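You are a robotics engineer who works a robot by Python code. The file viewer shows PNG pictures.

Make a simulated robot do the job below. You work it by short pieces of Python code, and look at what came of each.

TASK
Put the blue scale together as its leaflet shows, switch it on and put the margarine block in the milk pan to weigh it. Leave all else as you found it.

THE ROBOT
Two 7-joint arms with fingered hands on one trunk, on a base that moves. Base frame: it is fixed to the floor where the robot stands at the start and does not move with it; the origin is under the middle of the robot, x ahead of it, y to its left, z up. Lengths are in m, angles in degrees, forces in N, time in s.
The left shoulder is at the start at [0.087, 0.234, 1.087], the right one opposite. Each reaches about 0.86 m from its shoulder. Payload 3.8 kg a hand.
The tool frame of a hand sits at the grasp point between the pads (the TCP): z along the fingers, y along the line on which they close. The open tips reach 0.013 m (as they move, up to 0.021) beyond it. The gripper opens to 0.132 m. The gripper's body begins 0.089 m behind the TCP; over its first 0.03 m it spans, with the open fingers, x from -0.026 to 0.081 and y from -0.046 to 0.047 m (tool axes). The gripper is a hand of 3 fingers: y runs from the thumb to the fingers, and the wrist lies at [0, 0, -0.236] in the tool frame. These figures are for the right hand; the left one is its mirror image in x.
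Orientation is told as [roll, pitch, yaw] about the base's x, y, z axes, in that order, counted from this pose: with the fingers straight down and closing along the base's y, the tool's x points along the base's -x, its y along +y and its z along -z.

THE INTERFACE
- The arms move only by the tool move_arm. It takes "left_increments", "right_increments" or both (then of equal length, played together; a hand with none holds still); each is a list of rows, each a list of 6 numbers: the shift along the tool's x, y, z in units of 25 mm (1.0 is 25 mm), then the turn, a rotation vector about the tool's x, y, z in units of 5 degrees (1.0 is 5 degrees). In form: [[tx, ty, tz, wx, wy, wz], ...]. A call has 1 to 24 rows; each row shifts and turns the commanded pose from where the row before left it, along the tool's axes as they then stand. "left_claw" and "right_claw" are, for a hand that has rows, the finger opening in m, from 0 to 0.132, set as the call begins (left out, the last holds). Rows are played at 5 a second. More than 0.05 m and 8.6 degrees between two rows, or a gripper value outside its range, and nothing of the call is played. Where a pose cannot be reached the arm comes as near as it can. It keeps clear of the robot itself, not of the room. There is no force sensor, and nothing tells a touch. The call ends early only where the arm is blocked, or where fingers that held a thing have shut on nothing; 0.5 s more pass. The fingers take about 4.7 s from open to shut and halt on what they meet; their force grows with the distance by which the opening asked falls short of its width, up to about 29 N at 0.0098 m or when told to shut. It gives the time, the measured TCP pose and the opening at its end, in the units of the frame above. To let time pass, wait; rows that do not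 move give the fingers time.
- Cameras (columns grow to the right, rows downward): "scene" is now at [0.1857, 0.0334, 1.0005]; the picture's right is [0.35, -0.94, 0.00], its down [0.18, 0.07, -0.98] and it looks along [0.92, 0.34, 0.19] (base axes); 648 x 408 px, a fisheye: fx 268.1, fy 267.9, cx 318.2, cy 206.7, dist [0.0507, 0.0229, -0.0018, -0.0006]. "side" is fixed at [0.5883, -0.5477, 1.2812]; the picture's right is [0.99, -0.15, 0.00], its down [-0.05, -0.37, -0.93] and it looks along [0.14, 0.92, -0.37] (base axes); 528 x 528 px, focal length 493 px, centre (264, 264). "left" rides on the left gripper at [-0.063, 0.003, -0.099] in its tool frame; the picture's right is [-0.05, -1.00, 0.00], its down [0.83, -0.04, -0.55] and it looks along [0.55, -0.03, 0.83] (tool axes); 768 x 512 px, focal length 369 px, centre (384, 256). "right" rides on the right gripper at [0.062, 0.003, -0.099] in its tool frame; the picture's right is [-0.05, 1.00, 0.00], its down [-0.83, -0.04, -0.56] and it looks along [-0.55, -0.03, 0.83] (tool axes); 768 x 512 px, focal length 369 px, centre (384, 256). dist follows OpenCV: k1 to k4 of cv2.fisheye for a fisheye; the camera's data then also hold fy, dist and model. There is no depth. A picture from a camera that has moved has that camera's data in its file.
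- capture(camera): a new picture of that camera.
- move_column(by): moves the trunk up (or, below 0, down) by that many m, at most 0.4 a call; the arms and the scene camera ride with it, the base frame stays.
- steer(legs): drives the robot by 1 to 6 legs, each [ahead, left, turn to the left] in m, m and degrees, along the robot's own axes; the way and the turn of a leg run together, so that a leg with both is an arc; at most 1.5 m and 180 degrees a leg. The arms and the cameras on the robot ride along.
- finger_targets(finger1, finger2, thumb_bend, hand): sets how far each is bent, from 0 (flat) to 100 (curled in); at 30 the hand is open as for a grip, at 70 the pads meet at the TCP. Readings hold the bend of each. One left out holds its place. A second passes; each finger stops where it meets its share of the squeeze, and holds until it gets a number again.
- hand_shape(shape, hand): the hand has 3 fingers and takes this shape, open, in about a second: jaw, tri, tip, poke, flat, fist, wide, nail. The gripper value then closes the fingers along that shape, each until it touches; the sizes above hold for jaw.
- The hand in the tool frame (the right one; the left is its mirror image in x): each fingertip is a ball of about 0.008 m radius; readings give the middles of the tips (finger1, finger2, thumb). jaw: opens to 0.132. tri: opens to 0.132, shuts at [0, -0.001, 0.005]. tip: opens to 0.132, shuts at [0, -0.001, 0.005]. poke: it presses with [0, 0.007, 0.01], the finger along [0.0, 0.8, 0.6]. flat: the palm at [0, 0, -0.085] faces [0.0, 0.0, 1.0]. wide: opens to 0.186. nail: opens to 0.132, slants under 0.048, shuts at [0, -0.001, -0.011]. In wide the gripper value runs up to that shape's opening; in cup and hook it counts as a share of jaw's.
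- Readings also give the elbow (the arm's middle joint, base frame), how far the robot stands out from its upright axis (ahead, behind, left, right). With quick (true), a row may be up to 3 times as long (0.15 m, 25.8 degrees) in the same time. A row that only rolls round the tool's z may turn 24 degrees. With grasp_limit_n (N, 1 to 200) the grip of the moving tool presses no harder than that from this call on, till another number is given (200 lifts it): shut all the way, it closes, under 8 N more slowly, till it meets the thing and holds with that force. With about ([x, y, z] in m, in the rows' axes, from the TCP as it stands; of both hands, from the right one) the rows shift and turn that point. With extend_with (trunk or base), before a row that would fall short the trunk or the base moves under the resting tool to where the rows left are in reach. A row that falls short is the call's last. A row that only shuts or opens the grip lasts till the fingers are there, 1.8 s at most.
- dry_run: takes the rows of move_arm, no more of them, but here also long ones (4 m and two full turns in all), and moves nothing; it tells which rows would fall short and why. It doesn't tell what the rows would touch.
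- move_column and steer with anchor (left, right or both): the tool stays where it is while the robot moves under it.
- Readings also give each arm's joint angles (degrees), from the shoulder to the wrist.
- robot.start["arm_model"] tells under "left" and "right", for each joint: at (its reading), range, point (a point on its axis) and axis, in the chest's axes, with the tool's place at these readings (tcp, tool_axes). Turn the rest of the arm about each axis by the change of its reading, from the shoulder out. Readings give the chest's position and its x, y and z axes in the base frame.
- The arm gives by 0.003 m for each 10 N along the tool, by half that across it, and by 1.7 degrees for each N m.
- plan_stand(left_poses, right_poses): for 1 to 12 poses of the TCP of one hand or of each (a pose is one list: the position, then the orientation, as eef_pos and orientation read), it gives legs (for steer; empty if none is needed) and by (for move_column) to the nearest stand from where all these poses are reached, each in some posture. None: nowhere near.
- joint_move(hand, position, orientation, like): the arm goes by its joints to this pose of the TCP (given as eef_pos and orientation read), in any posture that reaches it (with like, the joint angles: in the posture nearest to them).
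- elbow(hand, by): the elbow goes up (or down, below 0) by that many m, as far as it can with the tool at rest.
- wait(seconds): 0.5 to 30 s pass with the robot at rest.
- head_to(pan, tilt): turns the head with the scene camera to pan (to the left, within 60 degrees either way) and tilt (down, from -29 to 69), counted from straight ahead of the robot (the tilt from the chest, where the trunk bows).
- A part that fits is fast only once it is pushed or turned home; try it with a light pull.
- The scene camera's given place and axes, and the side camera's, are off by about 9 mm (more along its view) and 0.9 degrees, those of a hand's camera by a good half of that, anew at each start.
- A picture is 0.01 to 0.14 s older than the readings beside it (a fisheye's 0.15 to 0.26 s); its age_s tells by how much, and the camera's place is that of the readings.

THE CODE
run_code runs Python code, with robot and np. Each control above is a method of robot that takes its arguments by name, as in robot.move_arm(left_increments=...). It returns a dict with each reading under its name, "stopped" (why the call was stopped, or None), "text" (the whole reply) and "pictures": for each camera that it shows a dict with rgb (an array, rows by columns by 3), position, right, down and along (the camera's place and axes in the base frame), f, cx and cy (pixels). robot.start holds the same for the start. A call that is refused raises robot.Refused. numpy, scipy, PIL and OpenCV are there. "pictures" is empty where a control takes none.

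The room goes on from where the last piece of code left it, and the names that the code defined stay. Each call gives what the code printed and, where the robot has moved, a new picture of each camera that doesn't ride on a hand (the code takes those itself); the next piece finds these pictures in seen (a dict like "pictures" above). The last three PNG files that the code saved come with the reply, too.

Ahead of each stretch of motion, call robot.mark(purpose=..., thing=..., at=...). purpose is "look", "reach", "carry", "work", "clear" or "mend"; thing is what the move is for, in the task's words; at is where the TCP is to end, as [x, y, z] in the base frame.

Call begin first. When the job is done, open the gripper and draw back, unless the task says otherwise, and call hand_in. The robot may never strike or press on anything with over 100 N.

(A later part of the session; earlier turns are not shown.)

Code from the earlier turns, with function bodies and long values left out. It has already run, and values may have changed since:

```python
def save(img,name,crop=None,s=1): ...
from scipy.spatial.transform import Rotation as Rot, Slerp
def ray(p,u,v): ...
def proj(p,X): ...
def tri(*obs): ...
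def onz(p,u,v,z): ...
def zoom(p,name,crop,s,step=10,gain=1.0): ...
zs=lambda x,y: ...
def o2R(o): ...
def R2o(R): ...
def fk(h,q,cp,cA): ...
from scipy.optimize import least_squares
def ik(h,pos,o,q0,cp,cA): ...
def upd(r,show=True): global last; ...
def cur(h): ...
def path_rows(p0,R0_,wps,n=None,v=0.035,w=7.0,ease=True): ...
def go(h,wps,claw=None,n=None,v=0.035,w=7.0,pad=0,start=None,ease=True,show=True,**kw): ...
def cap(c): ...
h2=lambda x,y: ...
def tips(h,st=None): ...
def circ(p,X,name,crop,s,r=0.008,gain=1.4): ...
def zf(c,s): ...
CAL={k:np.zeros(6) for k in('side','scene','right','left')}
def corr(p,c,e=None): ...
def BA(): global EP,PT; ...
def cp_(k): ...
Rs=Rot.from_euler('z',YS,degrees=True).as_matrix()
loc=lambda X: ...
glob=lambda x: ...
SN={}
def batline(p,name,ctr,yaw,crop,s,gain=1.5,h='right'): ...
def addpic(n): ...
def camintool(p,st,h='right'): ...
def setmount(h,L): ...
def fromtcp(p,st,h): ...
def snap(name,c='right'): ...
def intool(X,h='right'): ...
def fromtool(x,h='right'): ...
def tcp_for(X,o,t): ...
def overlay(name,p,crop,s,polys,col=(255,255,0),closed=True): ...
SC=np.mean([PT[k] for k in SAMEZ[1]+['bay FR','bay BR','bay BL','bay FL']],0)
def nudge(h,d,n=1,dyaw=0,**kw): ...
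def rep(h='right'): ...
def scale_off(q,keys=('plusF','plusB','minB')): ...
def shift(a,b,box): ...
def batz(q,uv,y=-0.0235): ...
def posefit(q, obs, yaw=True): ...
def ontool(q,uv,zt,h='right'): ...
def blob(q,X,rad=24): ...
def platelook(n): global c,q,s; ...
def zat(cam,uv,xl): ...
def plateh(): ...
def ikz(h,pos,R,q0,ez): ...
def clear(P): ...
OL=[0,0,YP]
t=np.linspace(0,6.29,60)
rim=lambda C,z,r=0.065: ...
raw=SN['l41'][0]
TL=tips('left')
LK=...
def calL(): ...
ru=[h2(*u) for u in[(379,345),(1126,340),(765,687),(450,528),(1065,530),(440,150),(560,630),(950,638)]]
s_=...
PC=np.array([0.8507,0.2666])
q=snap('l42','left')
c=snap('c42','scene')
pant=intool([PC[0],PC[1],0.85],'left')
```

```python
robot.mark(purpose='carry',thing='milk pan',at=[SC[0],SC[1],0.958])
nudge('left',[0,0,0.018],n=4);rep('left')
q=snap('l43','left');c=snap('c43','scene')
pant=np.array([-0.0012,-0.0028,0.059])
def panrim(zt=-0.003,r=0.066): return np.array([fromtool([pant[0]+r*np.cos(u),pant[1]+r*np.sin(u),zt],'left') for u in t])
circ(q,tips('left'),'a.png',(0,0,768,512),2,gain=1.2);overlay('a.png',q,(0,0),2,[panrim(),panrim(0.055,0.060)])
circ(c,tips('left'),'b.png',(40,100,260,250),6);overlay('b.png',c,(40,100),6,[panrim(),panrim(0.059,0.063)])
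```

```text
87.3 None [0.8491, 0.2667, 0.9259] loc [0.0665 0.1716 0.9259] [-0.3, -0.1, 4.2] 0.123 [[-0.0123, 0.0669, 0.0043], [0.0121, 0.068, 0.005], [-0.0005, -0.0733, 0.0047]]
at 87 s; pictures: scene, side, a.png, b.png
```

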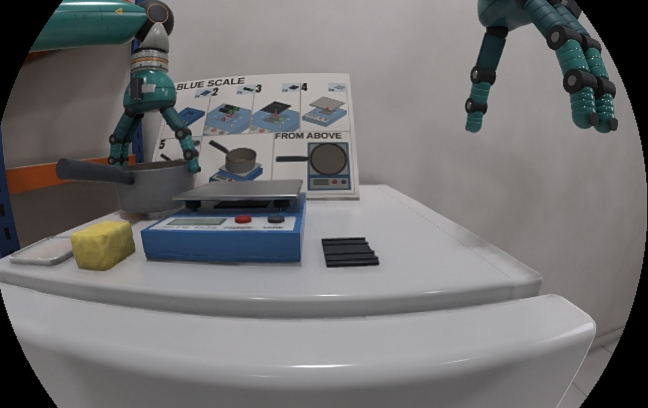

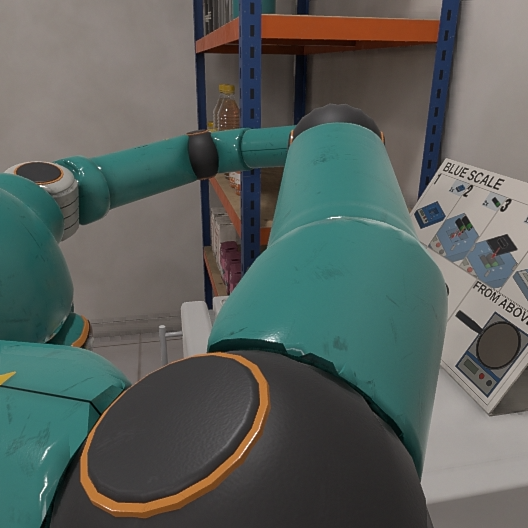

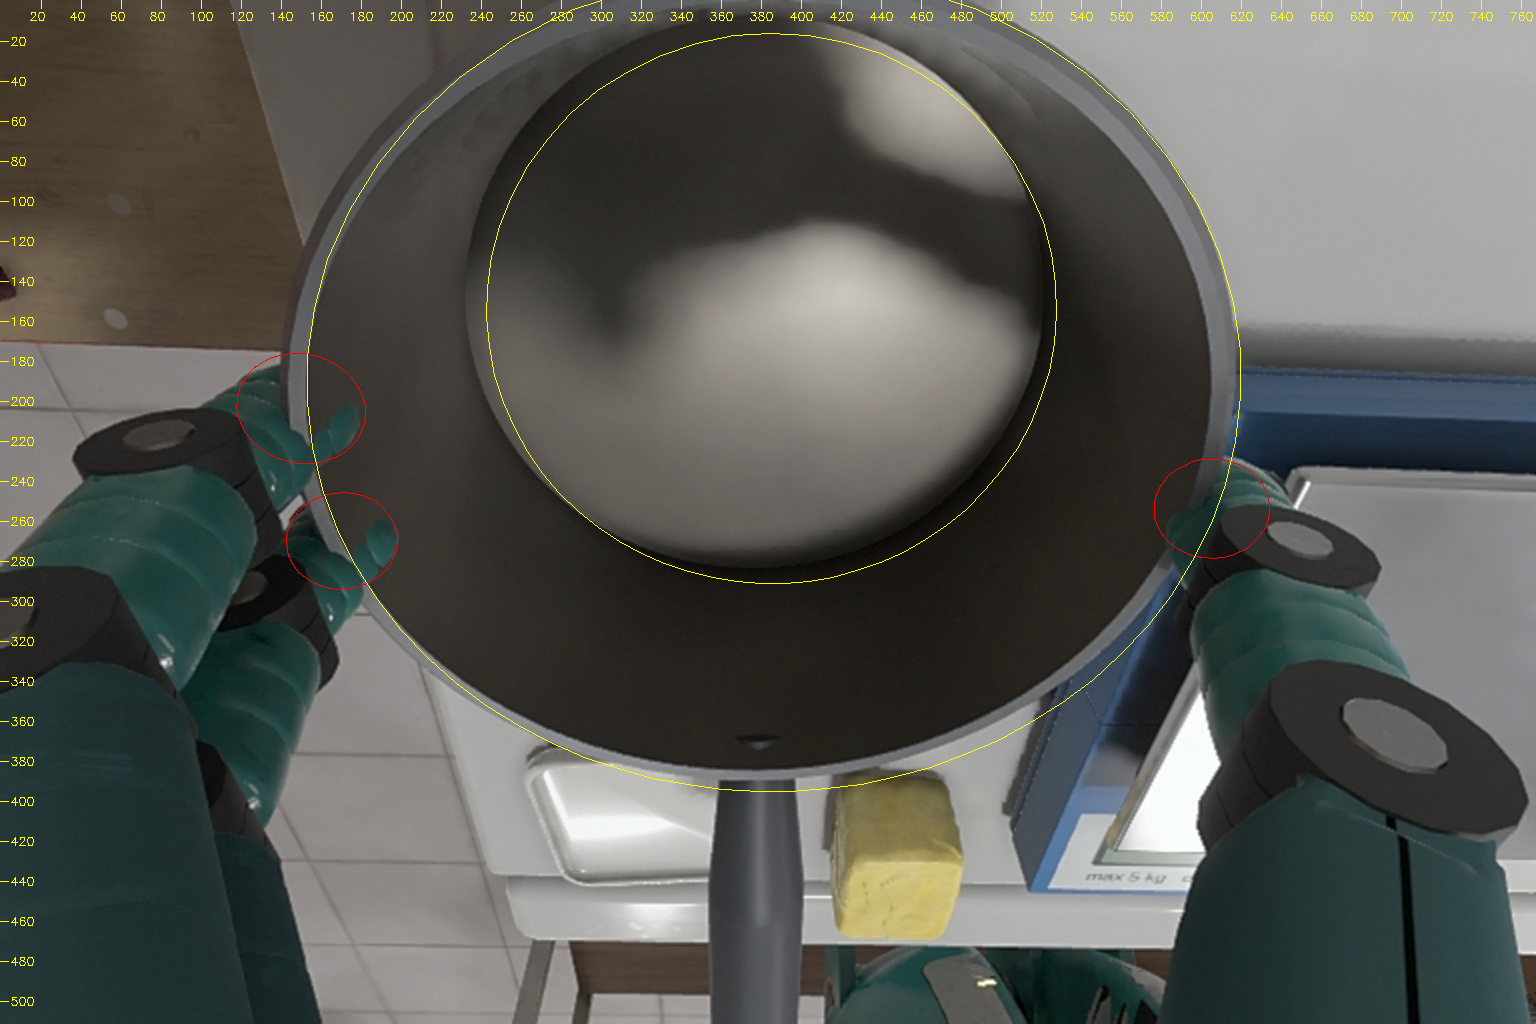

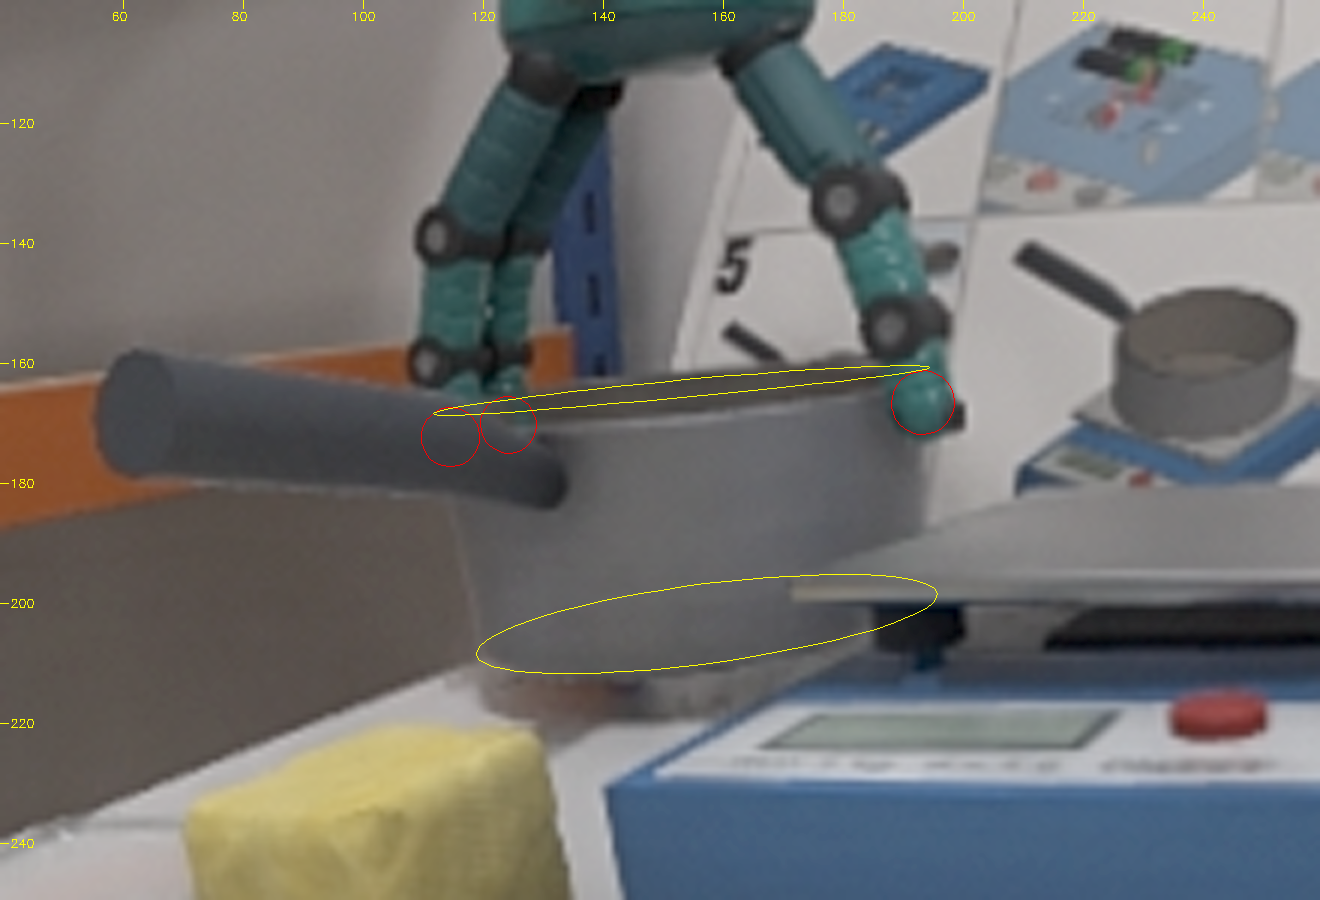

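```python
r=upd(robot.wait(seconds=0.5),False);rep('left')
q=snap('l44','left');c=snap('c44','scene')
print(shift(SN['l43'][0]['rgb'],q['rgb'],(340,355,410,395)),shift(SN['l43'][0]['rgb'],q['rgb'],(330,270,430,300)),shift(SN['c43'][0]['rgb'],c['rgb'],(50,150,110,190)))
def fitpan(q,ru,fu):
    def model(x):
        R=Rot.from_rotvec([x[3],x[4],0]).as_matrix();return x[:3],R
    def f(x):
        c0,R=model(x);p,Rt=cur('left');out=[]
        for us,dz,r in((ru,0,0.066),(fu,0.0585,0.060)):
            for u in us:
                o,d=ray(q,*u);o=R.T@(Rt.T@(o-p)-c0);d=R.T@Rt.T@d;X=o+d*(dz-o[2])/d[2];out.append(np.hypot(*X[:2])-r)
        return np.array(out)*1000
    s_=least_squares(f,[0.001,0.001,-0.003,0.01,0.01]);c0,R=model(s_.x);print(c0,np.degrees(s_.x[3:]),s_.fun.round(1));return c0,R
c0,Rpan=fitpan(q,[h2(*u) for u in[(281,370),(1233,375),(758,780),(445,672),(1060,672),(400,100),(1120,100)]],[h2(*u) for u in[(466,290),(1043,295),(752,568),(545,490),(960,488)]])
```

```text
87.8 None [0.8493, 0.2667, 0.9261] loc [0.0667 0.1716 0.9261] [-0.4, 0.1, 4.7] 0.123 [[-0.0123, 0.0669, 0.0043], [0.0121, 0.068, 0.005], [-0.0005, -0.0733, 0.0047]]
[0.1243 0.3164] [0.1061 0.0493] [ 0.4798 -1.1345]
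[-0.0029 -0.0017 -0.0024] [-1.9646 -0.9365] [ 0.6  0.7  0.5 -1.1 -1.1 -0.3 -0.5  0.1  0.5 -0.6  1.3  0.8]
at 88 s; pictures: scene, side
```

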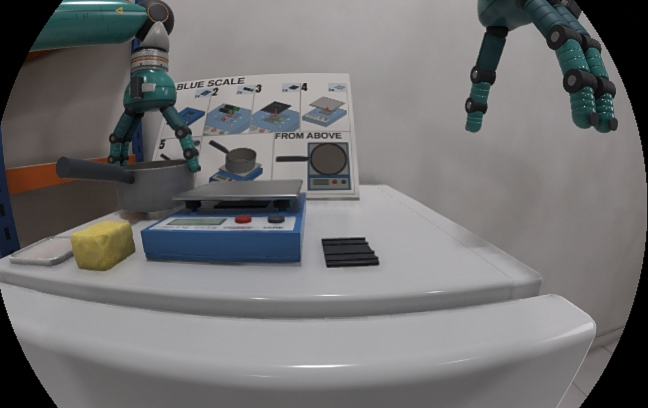

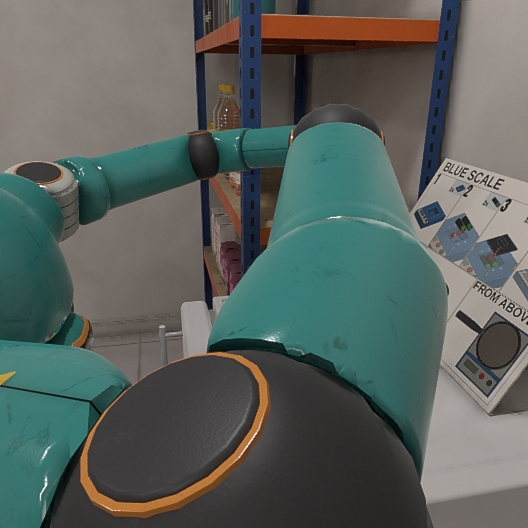

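```python
pant=c0+Rpan@[0,0,0.062];print(pant)
OF=[0,0,-85.7]
tg=tcp_for(glob([0,0,0.910]),OF,pant)
W=[([0.848,0.266,0.965],OL),([0.843,0.252,0.987],[0,0,-4]),([tg[0]+0.004,tg[1]+0.012,0.987],[0,0,-80]),([tg[0],tg[1],0.980],OF),(tg,OF)]
rows=path_rows(*cur('left'),W,v=0.014,w=5.2);print(len(rows),robot.dry_run(left_increments=rows)['text'])
upd(robot.move_arm(left_increments=rows),False);rep('left')
def panlook(n):
    global q,c,qr
    q=snap('l'+n,'left');c=snap('c'+n,'scene');qr=snap('p'+n)
    circ(q,tips('left'),'a.png',(0,0,768,512),2,gain=1.2);overlay('a.png',q,(0,0),2,[[PT[k] for k in ['scale FR top','scale FL top','scale BL top','scale BR top']]])
    circ(c,tips('left'),'b.png',(90,90,330,250),6);overlay('b.png',c,(90,90),6,[rim(SC,0.899,0.063)])
    zoom(qr,'c.png',(140,370,420,512),5,20,1.3);overlay('c.png',qr,(140,370),5,[rim(SC,0.899,0.063)])
panlook('45')
```

```text
[-0.0039  0.0004  0.0595]
23 every row is in reach
left fingertips at the last pose, as now bent (base frame): [[0.863, 0.087, 0.965], [0.861, 0.111, 0.964], [0.722, 0.089, 0.964]]
92.7 None [0.7941, 0.0949, 0.9686] loc [-0.0013  0.0044  0.9686] [-0.1, 0.0, -86.0] 0.123 [[-0.0123, 0.0669, 0.0043], [0.0121, 0.068, 0.005], [-0.0005, -0.0733, 0.0047]]
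at 93 s; pictures: scene, side, a.png, b.png, c.png
```

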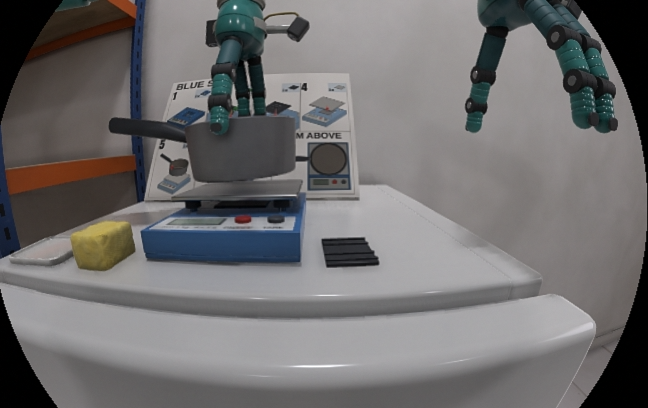

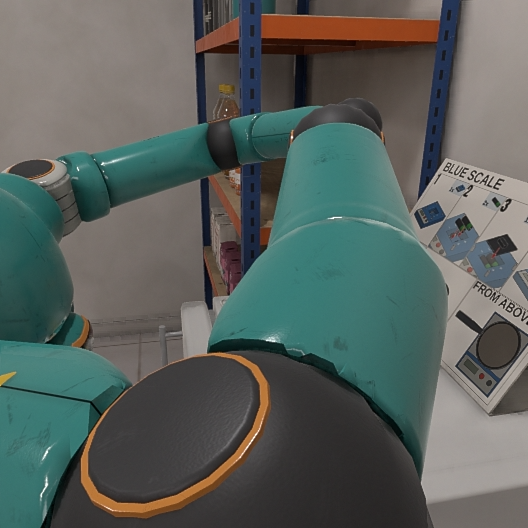

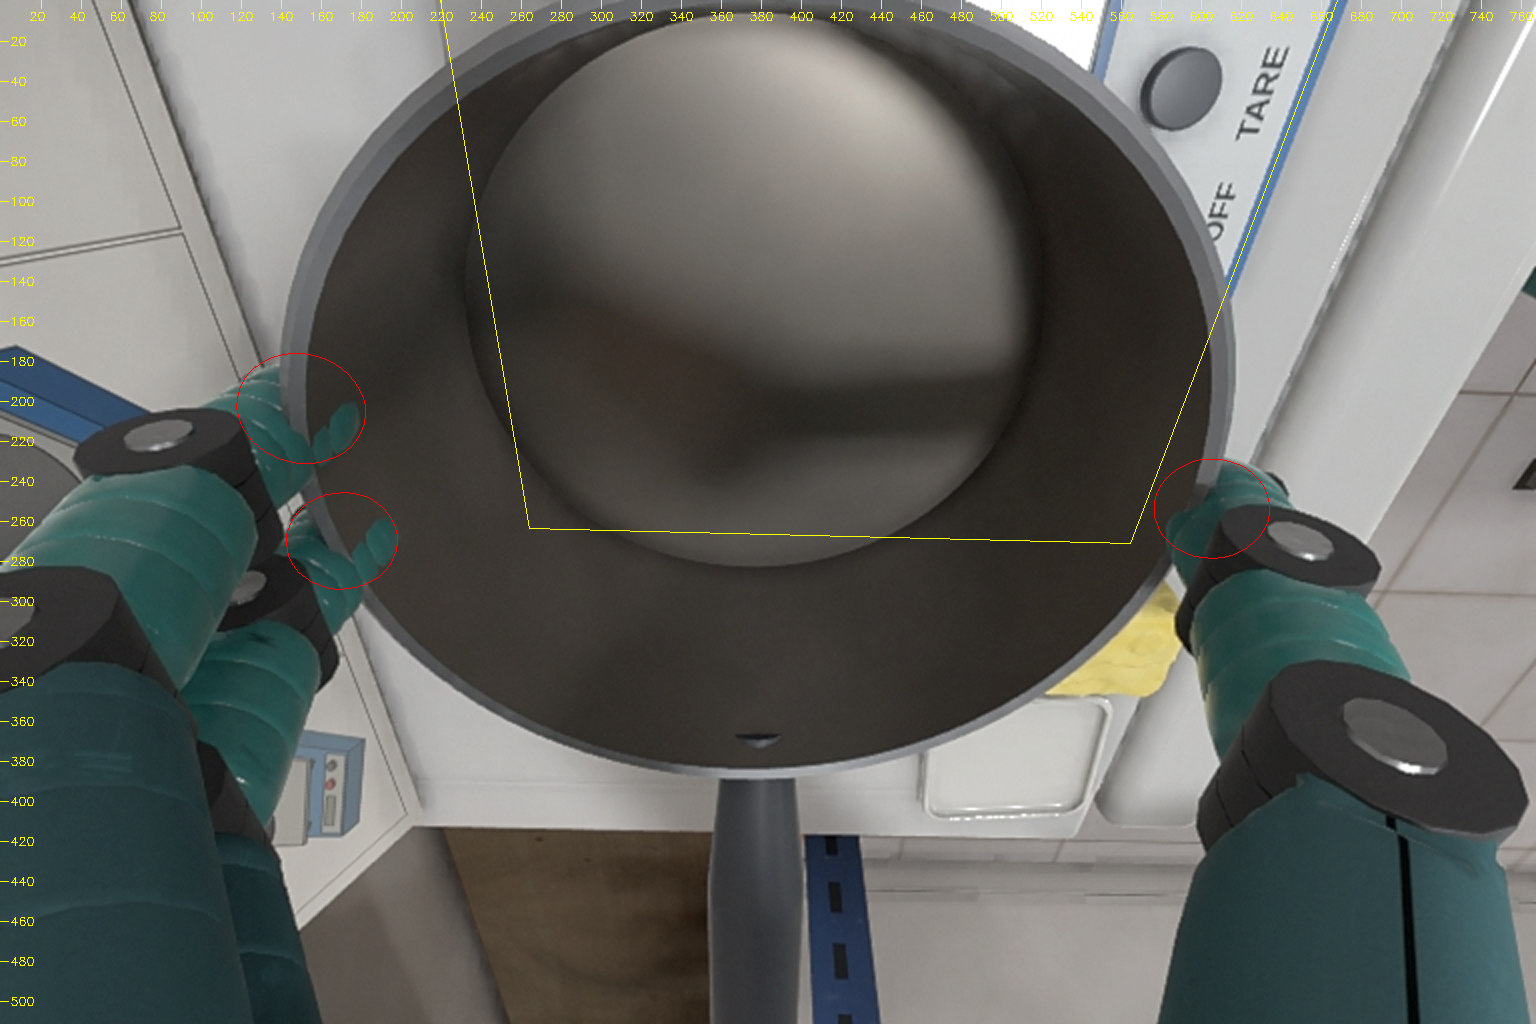

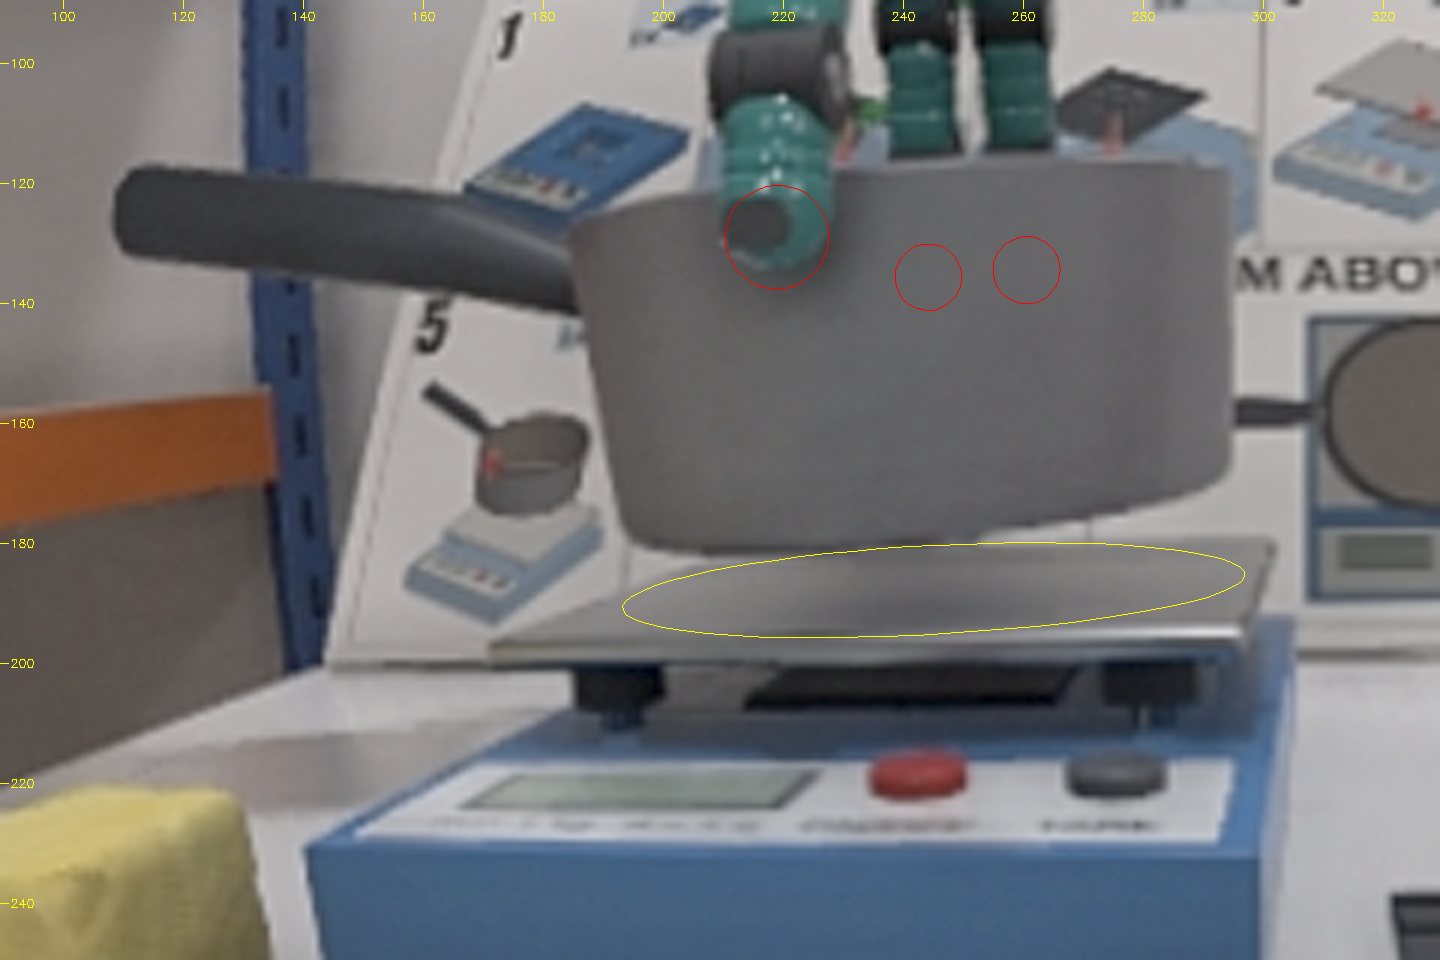

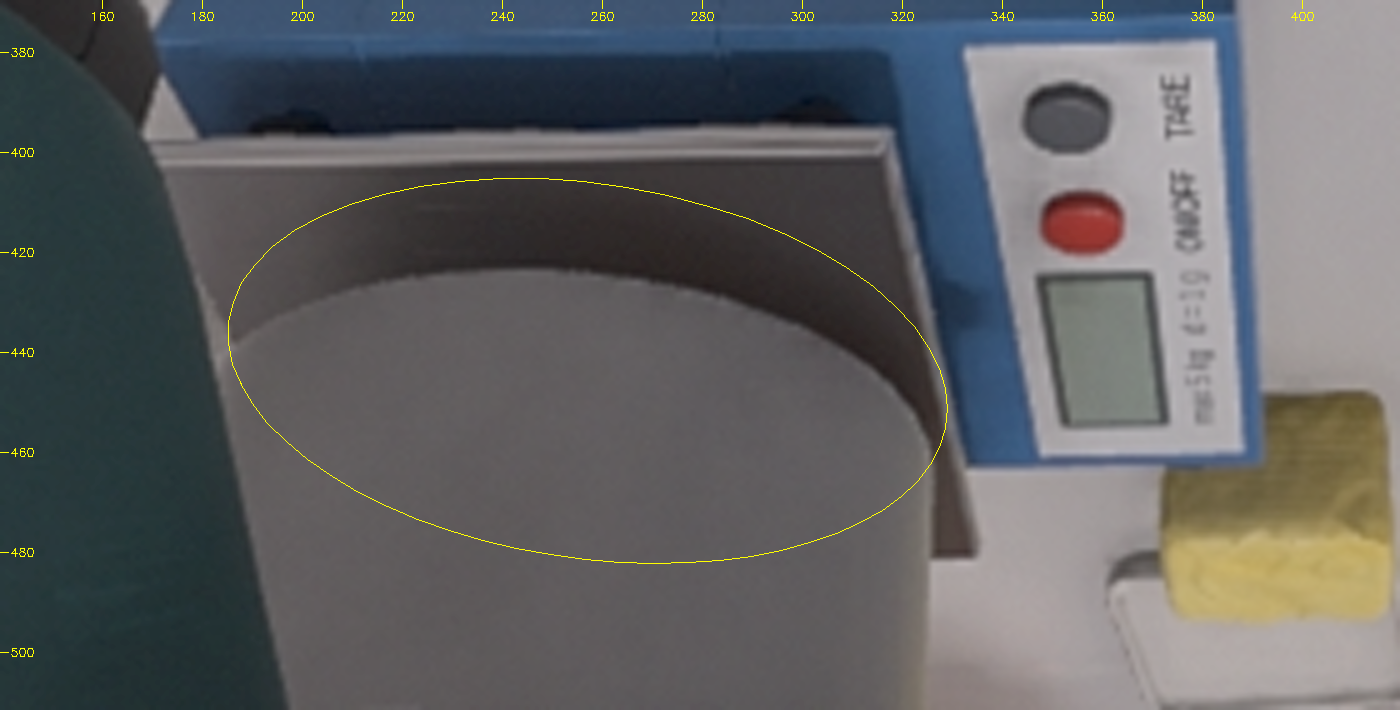

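```python
p,R=cur('left');Rn=R@Rot.from_rotvec(np.radians([1.7,2.0,0])).as_matrix()
tg=glob([0,0,0.8975])-Rn@pant
go('left',[(tg,Rn)],n=5,show=False);rep('left')
panlook('46')
```

```text
94.0 None [0.7991, 0.0916, 0.9577] loc [0.0035 0.0007 0.9577] [-1.7, 2.2, -85.9] 0.123 [[-0.0116, 0.0679, 0.0053], [0.0121, 0.068, 0.005], [-0.0005, -0.0733, 0.0047]]
at 94 s; pictures: scene, side, a.png, b.png, c.png
```

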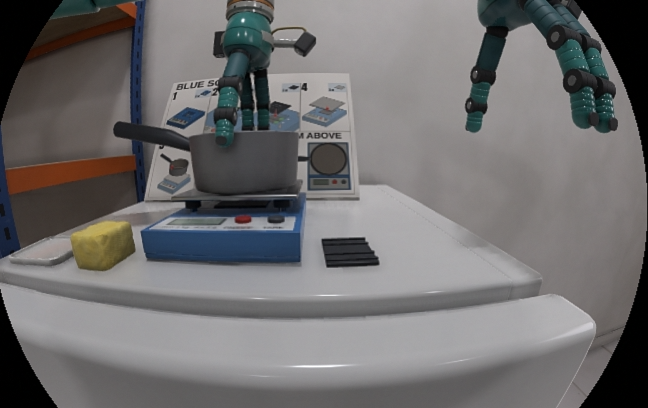

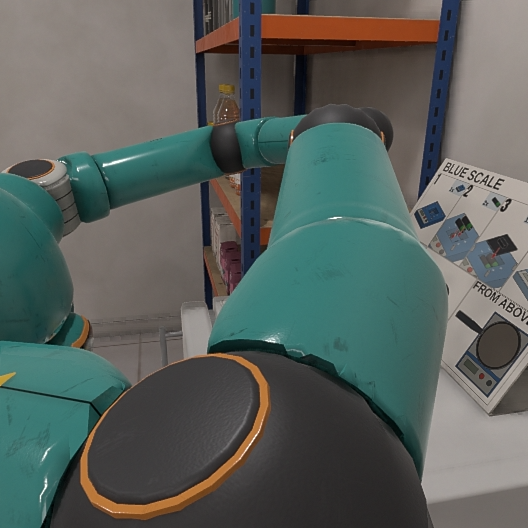

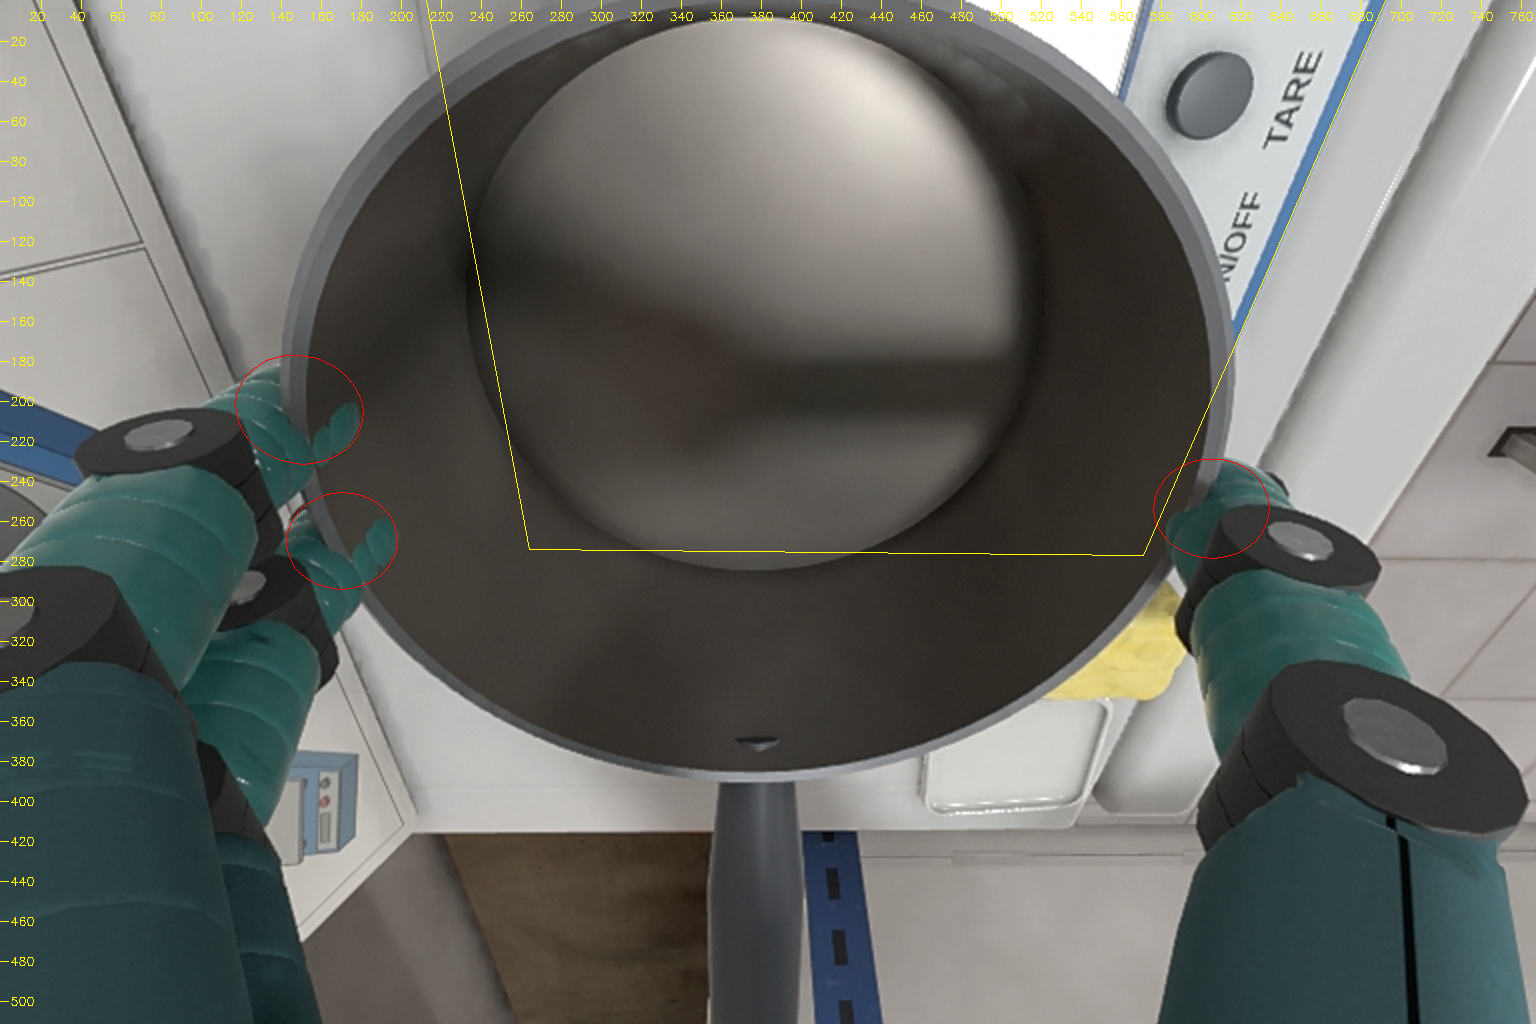

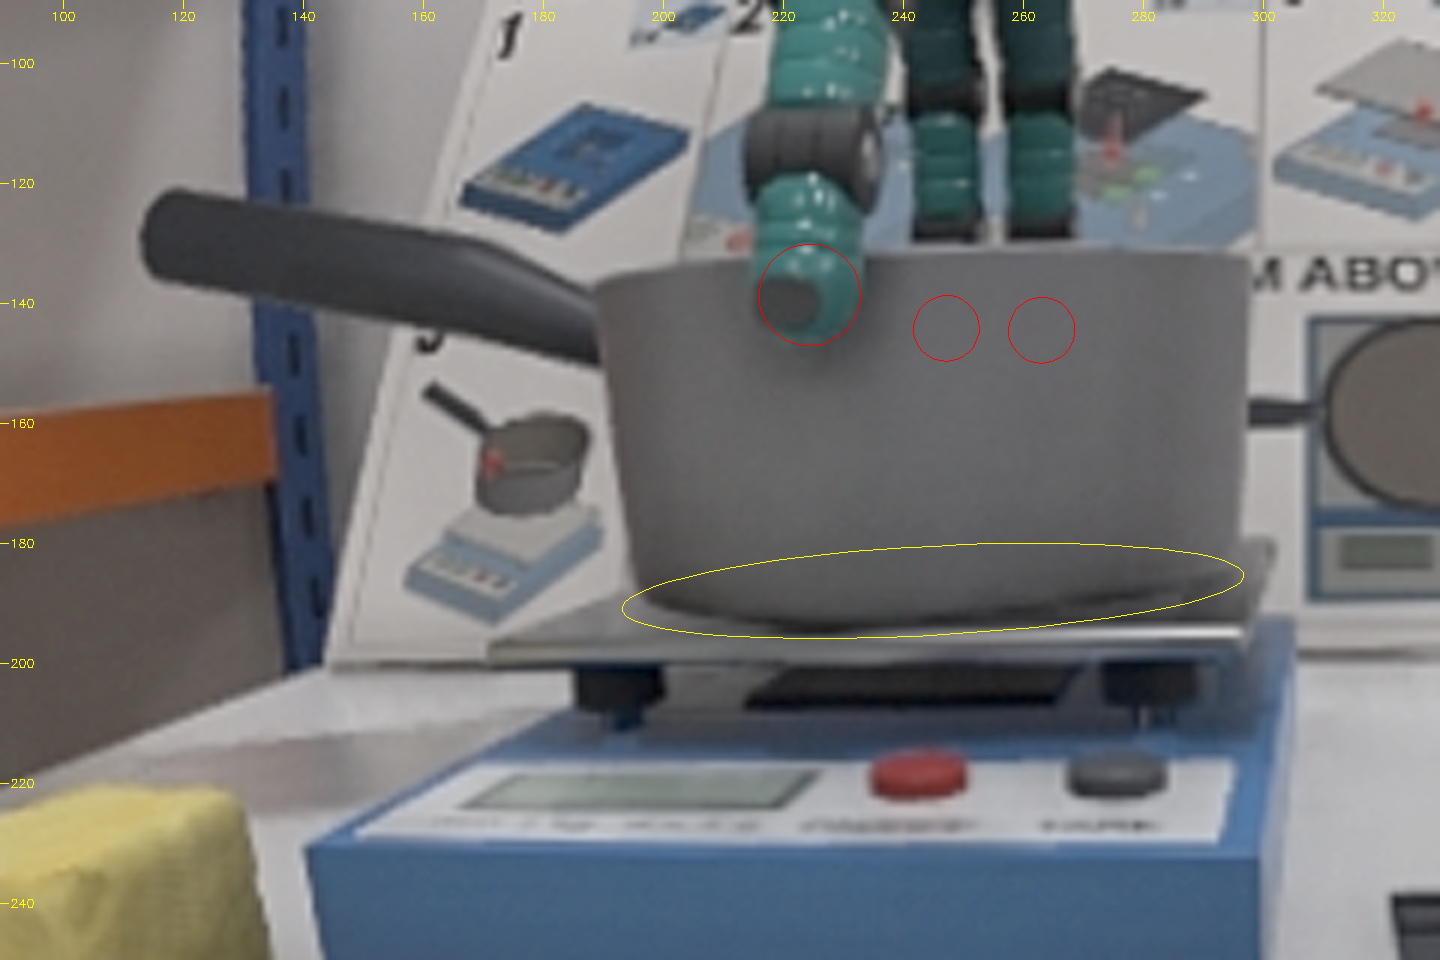

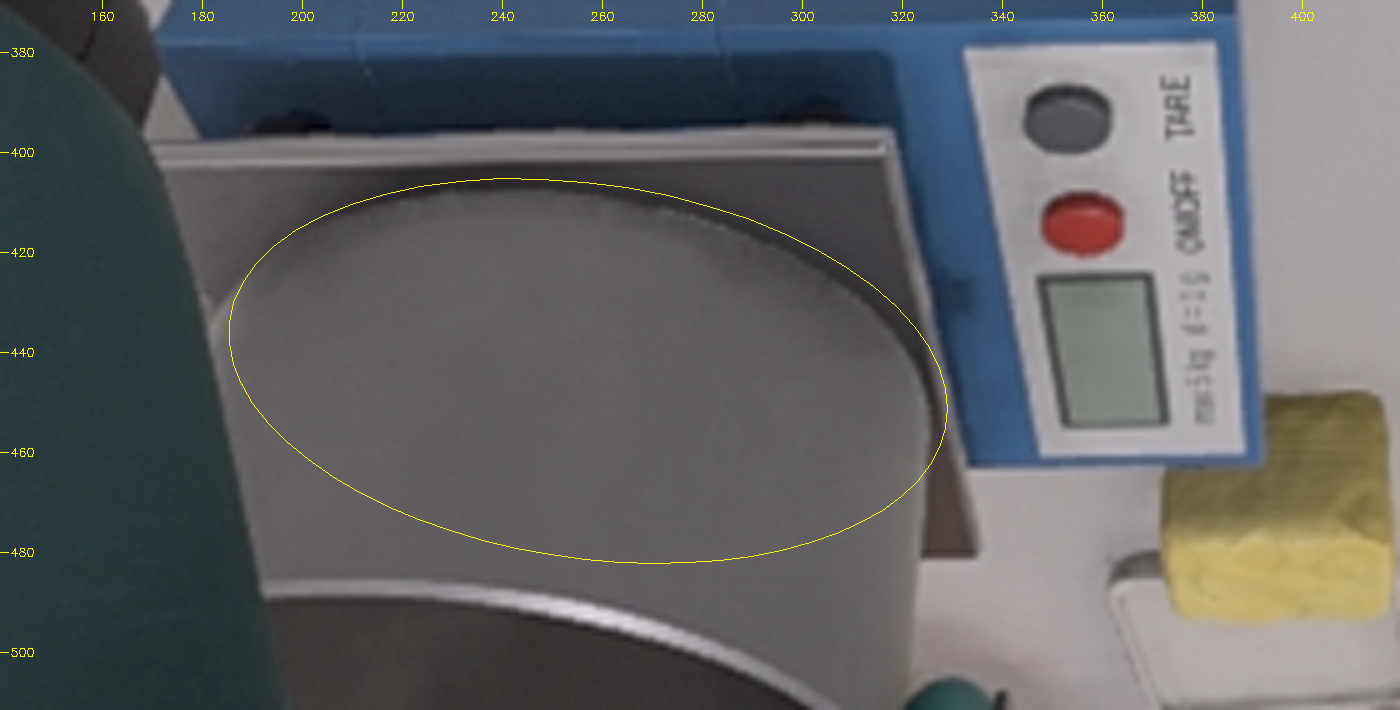

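```python
robot.mark(purpose='clear',thing='milk pan',at=[SC[0],SC[1],0.995])
upd(robot.move_arm(left_increments=[[0]*6],left_claw=0.146,grasp_limit_n=200),False);rep('left')
nudge('left',[-0.002,0,0.034],n=3);rep('left')
Rb=Rot.from_rotvec(np.radians(15)*Rs[:,0]).as_matrix()@o2R(OF)
f1=np.array([-0.012,0.074,0.005]);RED=PT['red']
tg=RED+[0,0,0.008+0.012]-Rb@f1;print(tg)
robot.mark(purpose='reach',thing='ON/OFF button of the scale',at=(tg-[0,0,0.012]).tolist())
p,R=cur('left')
W=[(p+[-0.025,-0.002,0.008],R),([tg[0]+0.010,tg[1],1.0],Rb),([tg[0]-0.002,tg[1],0.98],Rb),(tg,Rb)]
rows=path_rows(p,R,W,v=0.025,w=5);d=robot.dry_run(left_increments=rows)['text'];print(d)
if d.startswith('every row'):
    upd(robot.move_arm(left_increments=rows,left_claw=0.132),False);rep('left')
def btnlook(n):
    global q,c,qr
    q=snap('l'+n,'left');c=snap('c'+n,'scene');qr=snap('p'+n)
    circ(q,tips('left'),'a.png',(0,0,768,512),2,gain=1.2);overlay('a.png',q,(0,0),2,[rim(RED,RED[2],0.008)])
    circ(c,tips('left'),'b.png',(90,110,330,270),6);overlay('b.png',c,(90,110),6,[rim(RED,RED[2],0.008)])
    circ(qr,tips('left'),'c.png',(260,370,440,512),7,gain=1.3);overlay('c.png',qr,(260,370),7,[rim(RED,RED[2],0.008)])
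    print('tip - button',Rs.T@(tips('left')[0]-RED))
btnlook('47')
```

```text
95.4 None [0.799, 0.0918, 0.958] loc [0.0034 0.001  0.958 ] [-1.7, 2.3, -85.9] 0.146 [[-0.0118, 0.0811, 0.0016], [0.0121, 0.0807, 0.0013], [0.0002, -0.0826, 0.0004]]
96.5 None [0.7959, 0.094, 0.992] loc [0.0005 0.0034 0.992 ] [-1.6, 2.3, -85.9] 0.146 [[-0.0118, 0.0811, 0.0016], [0.0121, 0.0807, 0.0013], [0.0002, -0.0826, 0.0004]]
[0.6347 0.0704 0.911 ]
every row is in reach
left fingertips at the last pose, as now bent (base frame): [[0.715, 0.063, 0.907], [0.714, 0.086, 0.913], [0.552, 0.062, 0.911]]
99.3 None [0.6327, 0.0695, 0.9094] loc [-0.1641 -0.0088  0.9094] [-0.1, 14.7, -85.9] 0.1319 [[-0.0131, 0.0737, 0.0052], [0.0117, 0.0737, 0.0049], [-0.0003, -0.0756, 0.0042]]
tip - button [-0.0024 -0.002   0.0179]
at 99 s; pictures: scene, side, a.png, b.png, c.png
```

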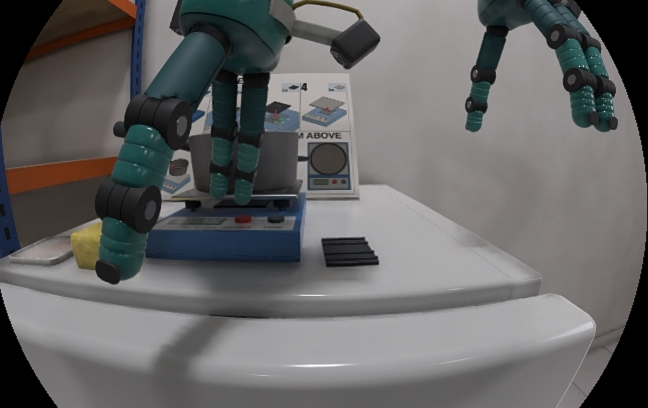

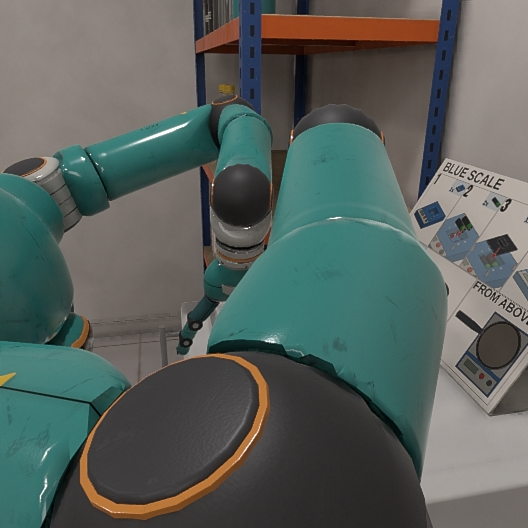

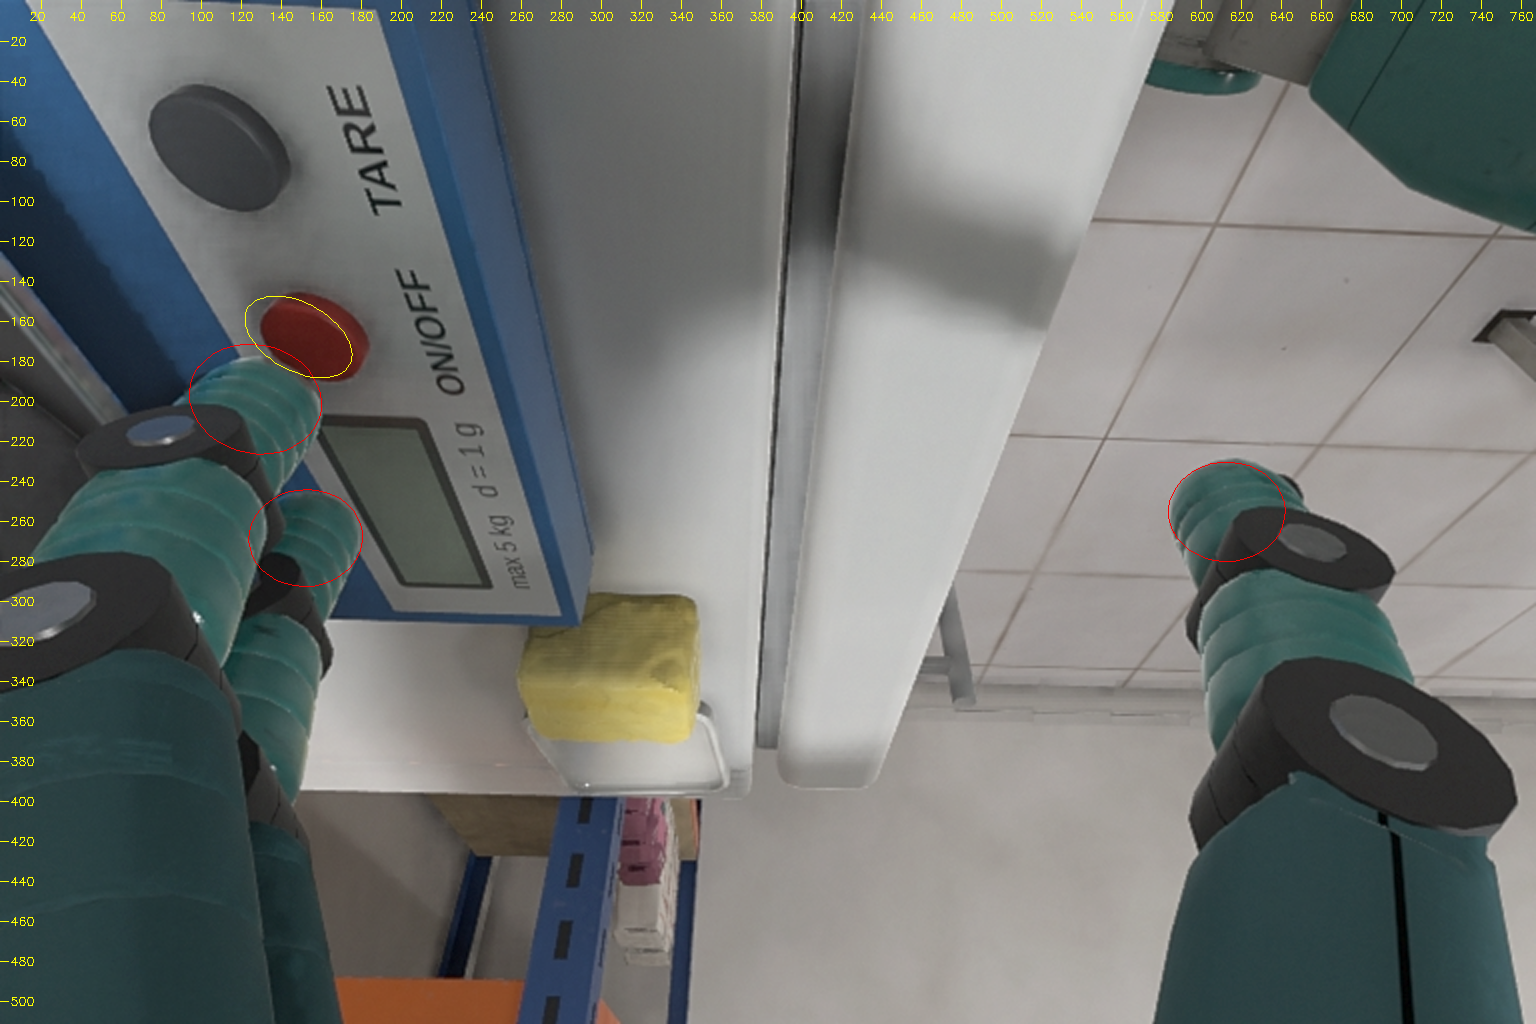

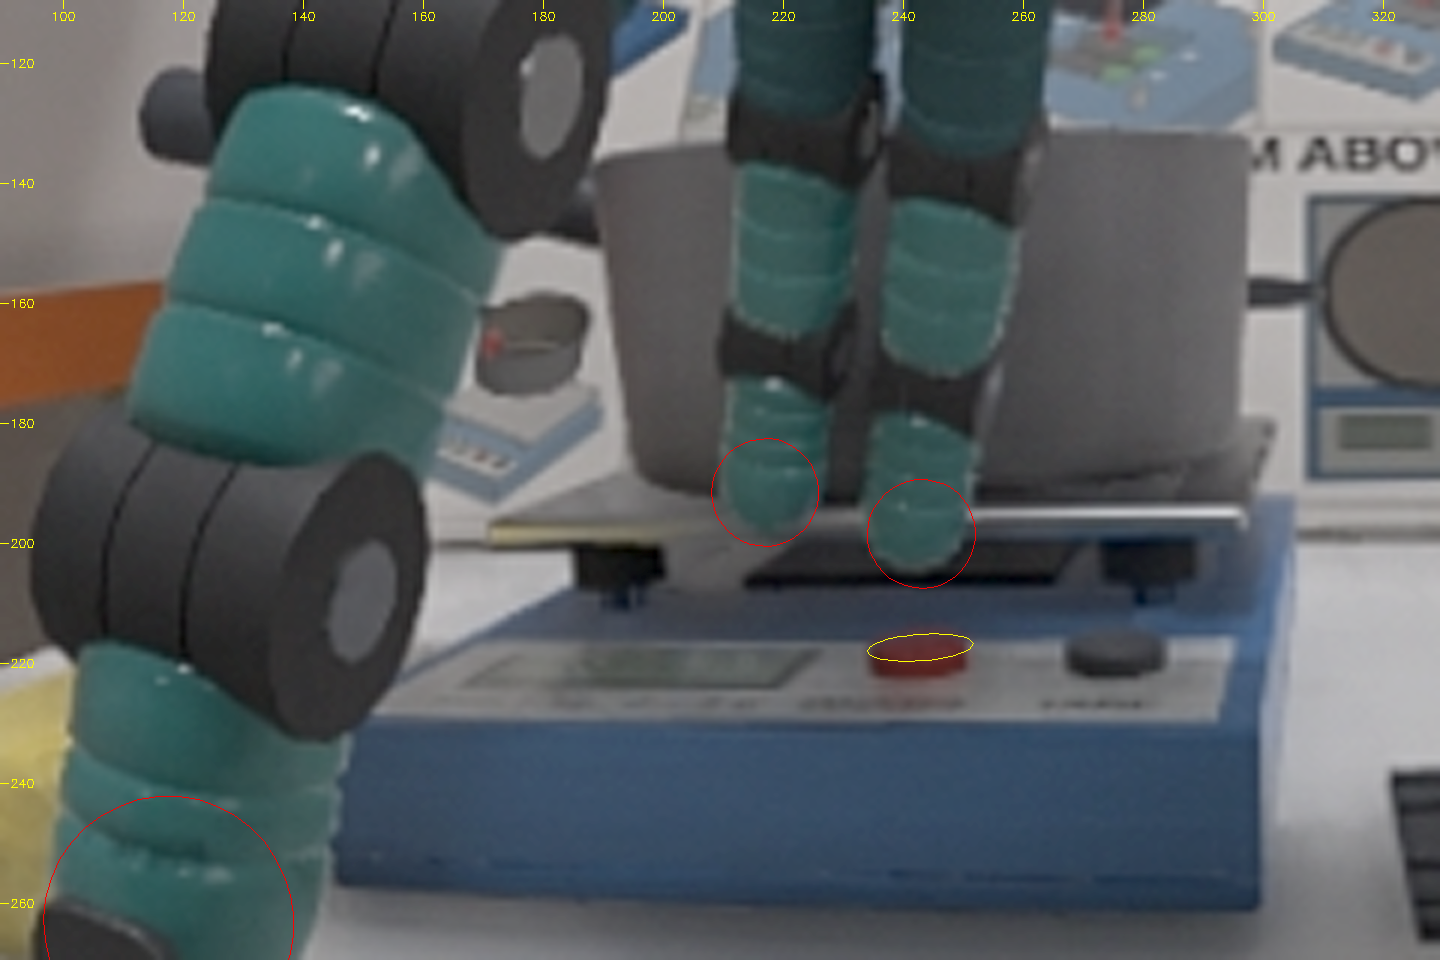

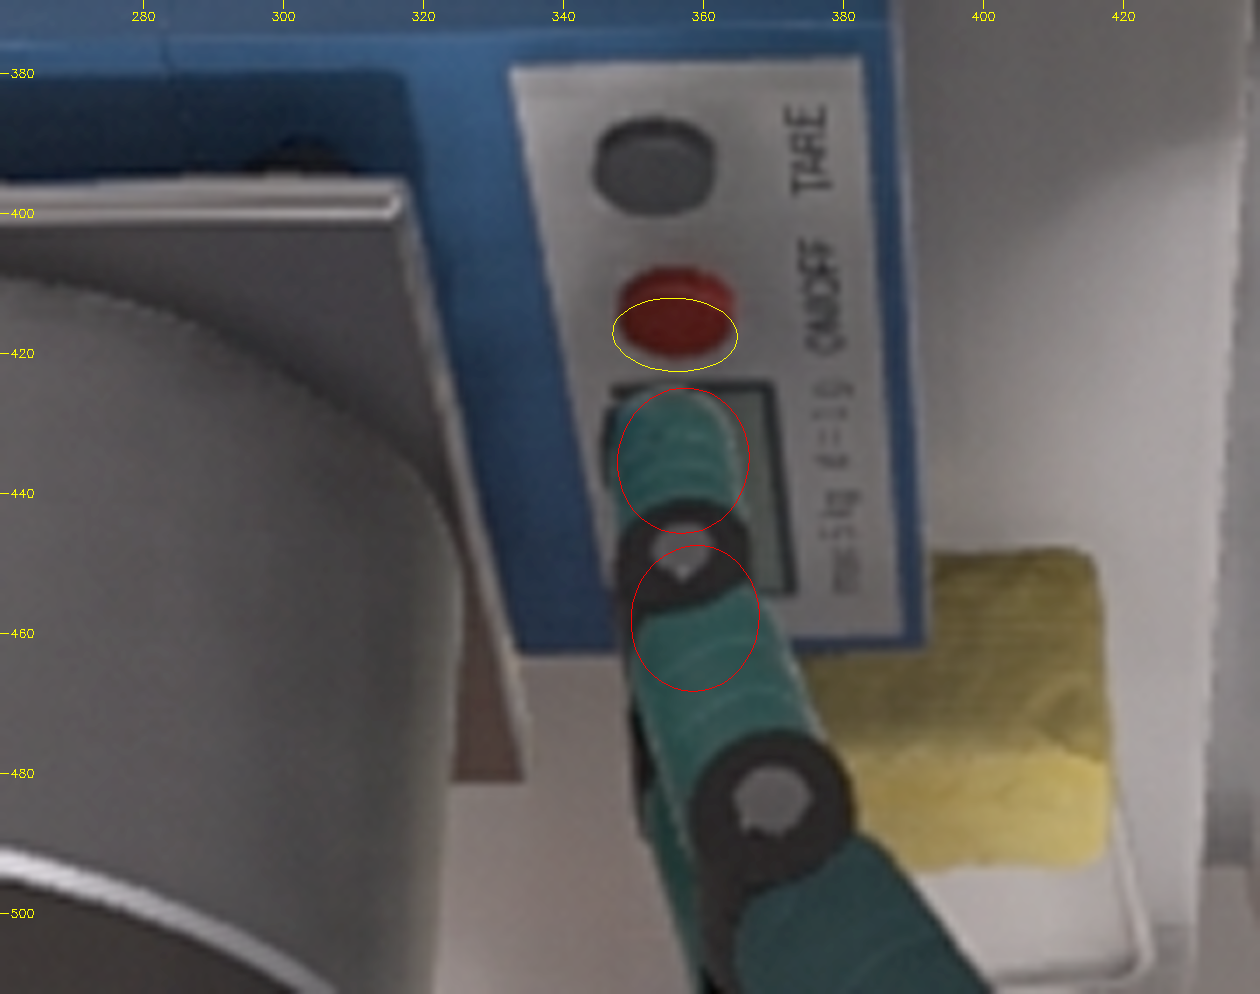

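```python
robot.mark(purpose='work',thing='ON/OFF button of the scale',at=(cur('left')[0]-[0,0,0.0145]).tolist())
pfree=cur('left')
nudge('left',[0,0.0005,-0.0165],n=5);rep('left')
btnlook('48')
```

```text
100.7 None [0.6343, 0.0697, 0.8966] loc [-0.1625 -0.0087  0.8966] [0.3, 14.6, -85.8] 0.1319 [[-0.0131, 0.0737, 0.0052], [0.0117, 0.0737, 0.0049], [-0.0003, -0.0756, 0.0042]]
tip - button [-0.0008 -0.0019  0.0056]
at 101 s; pictures: scene, side, a.png, b.png, c.png
```

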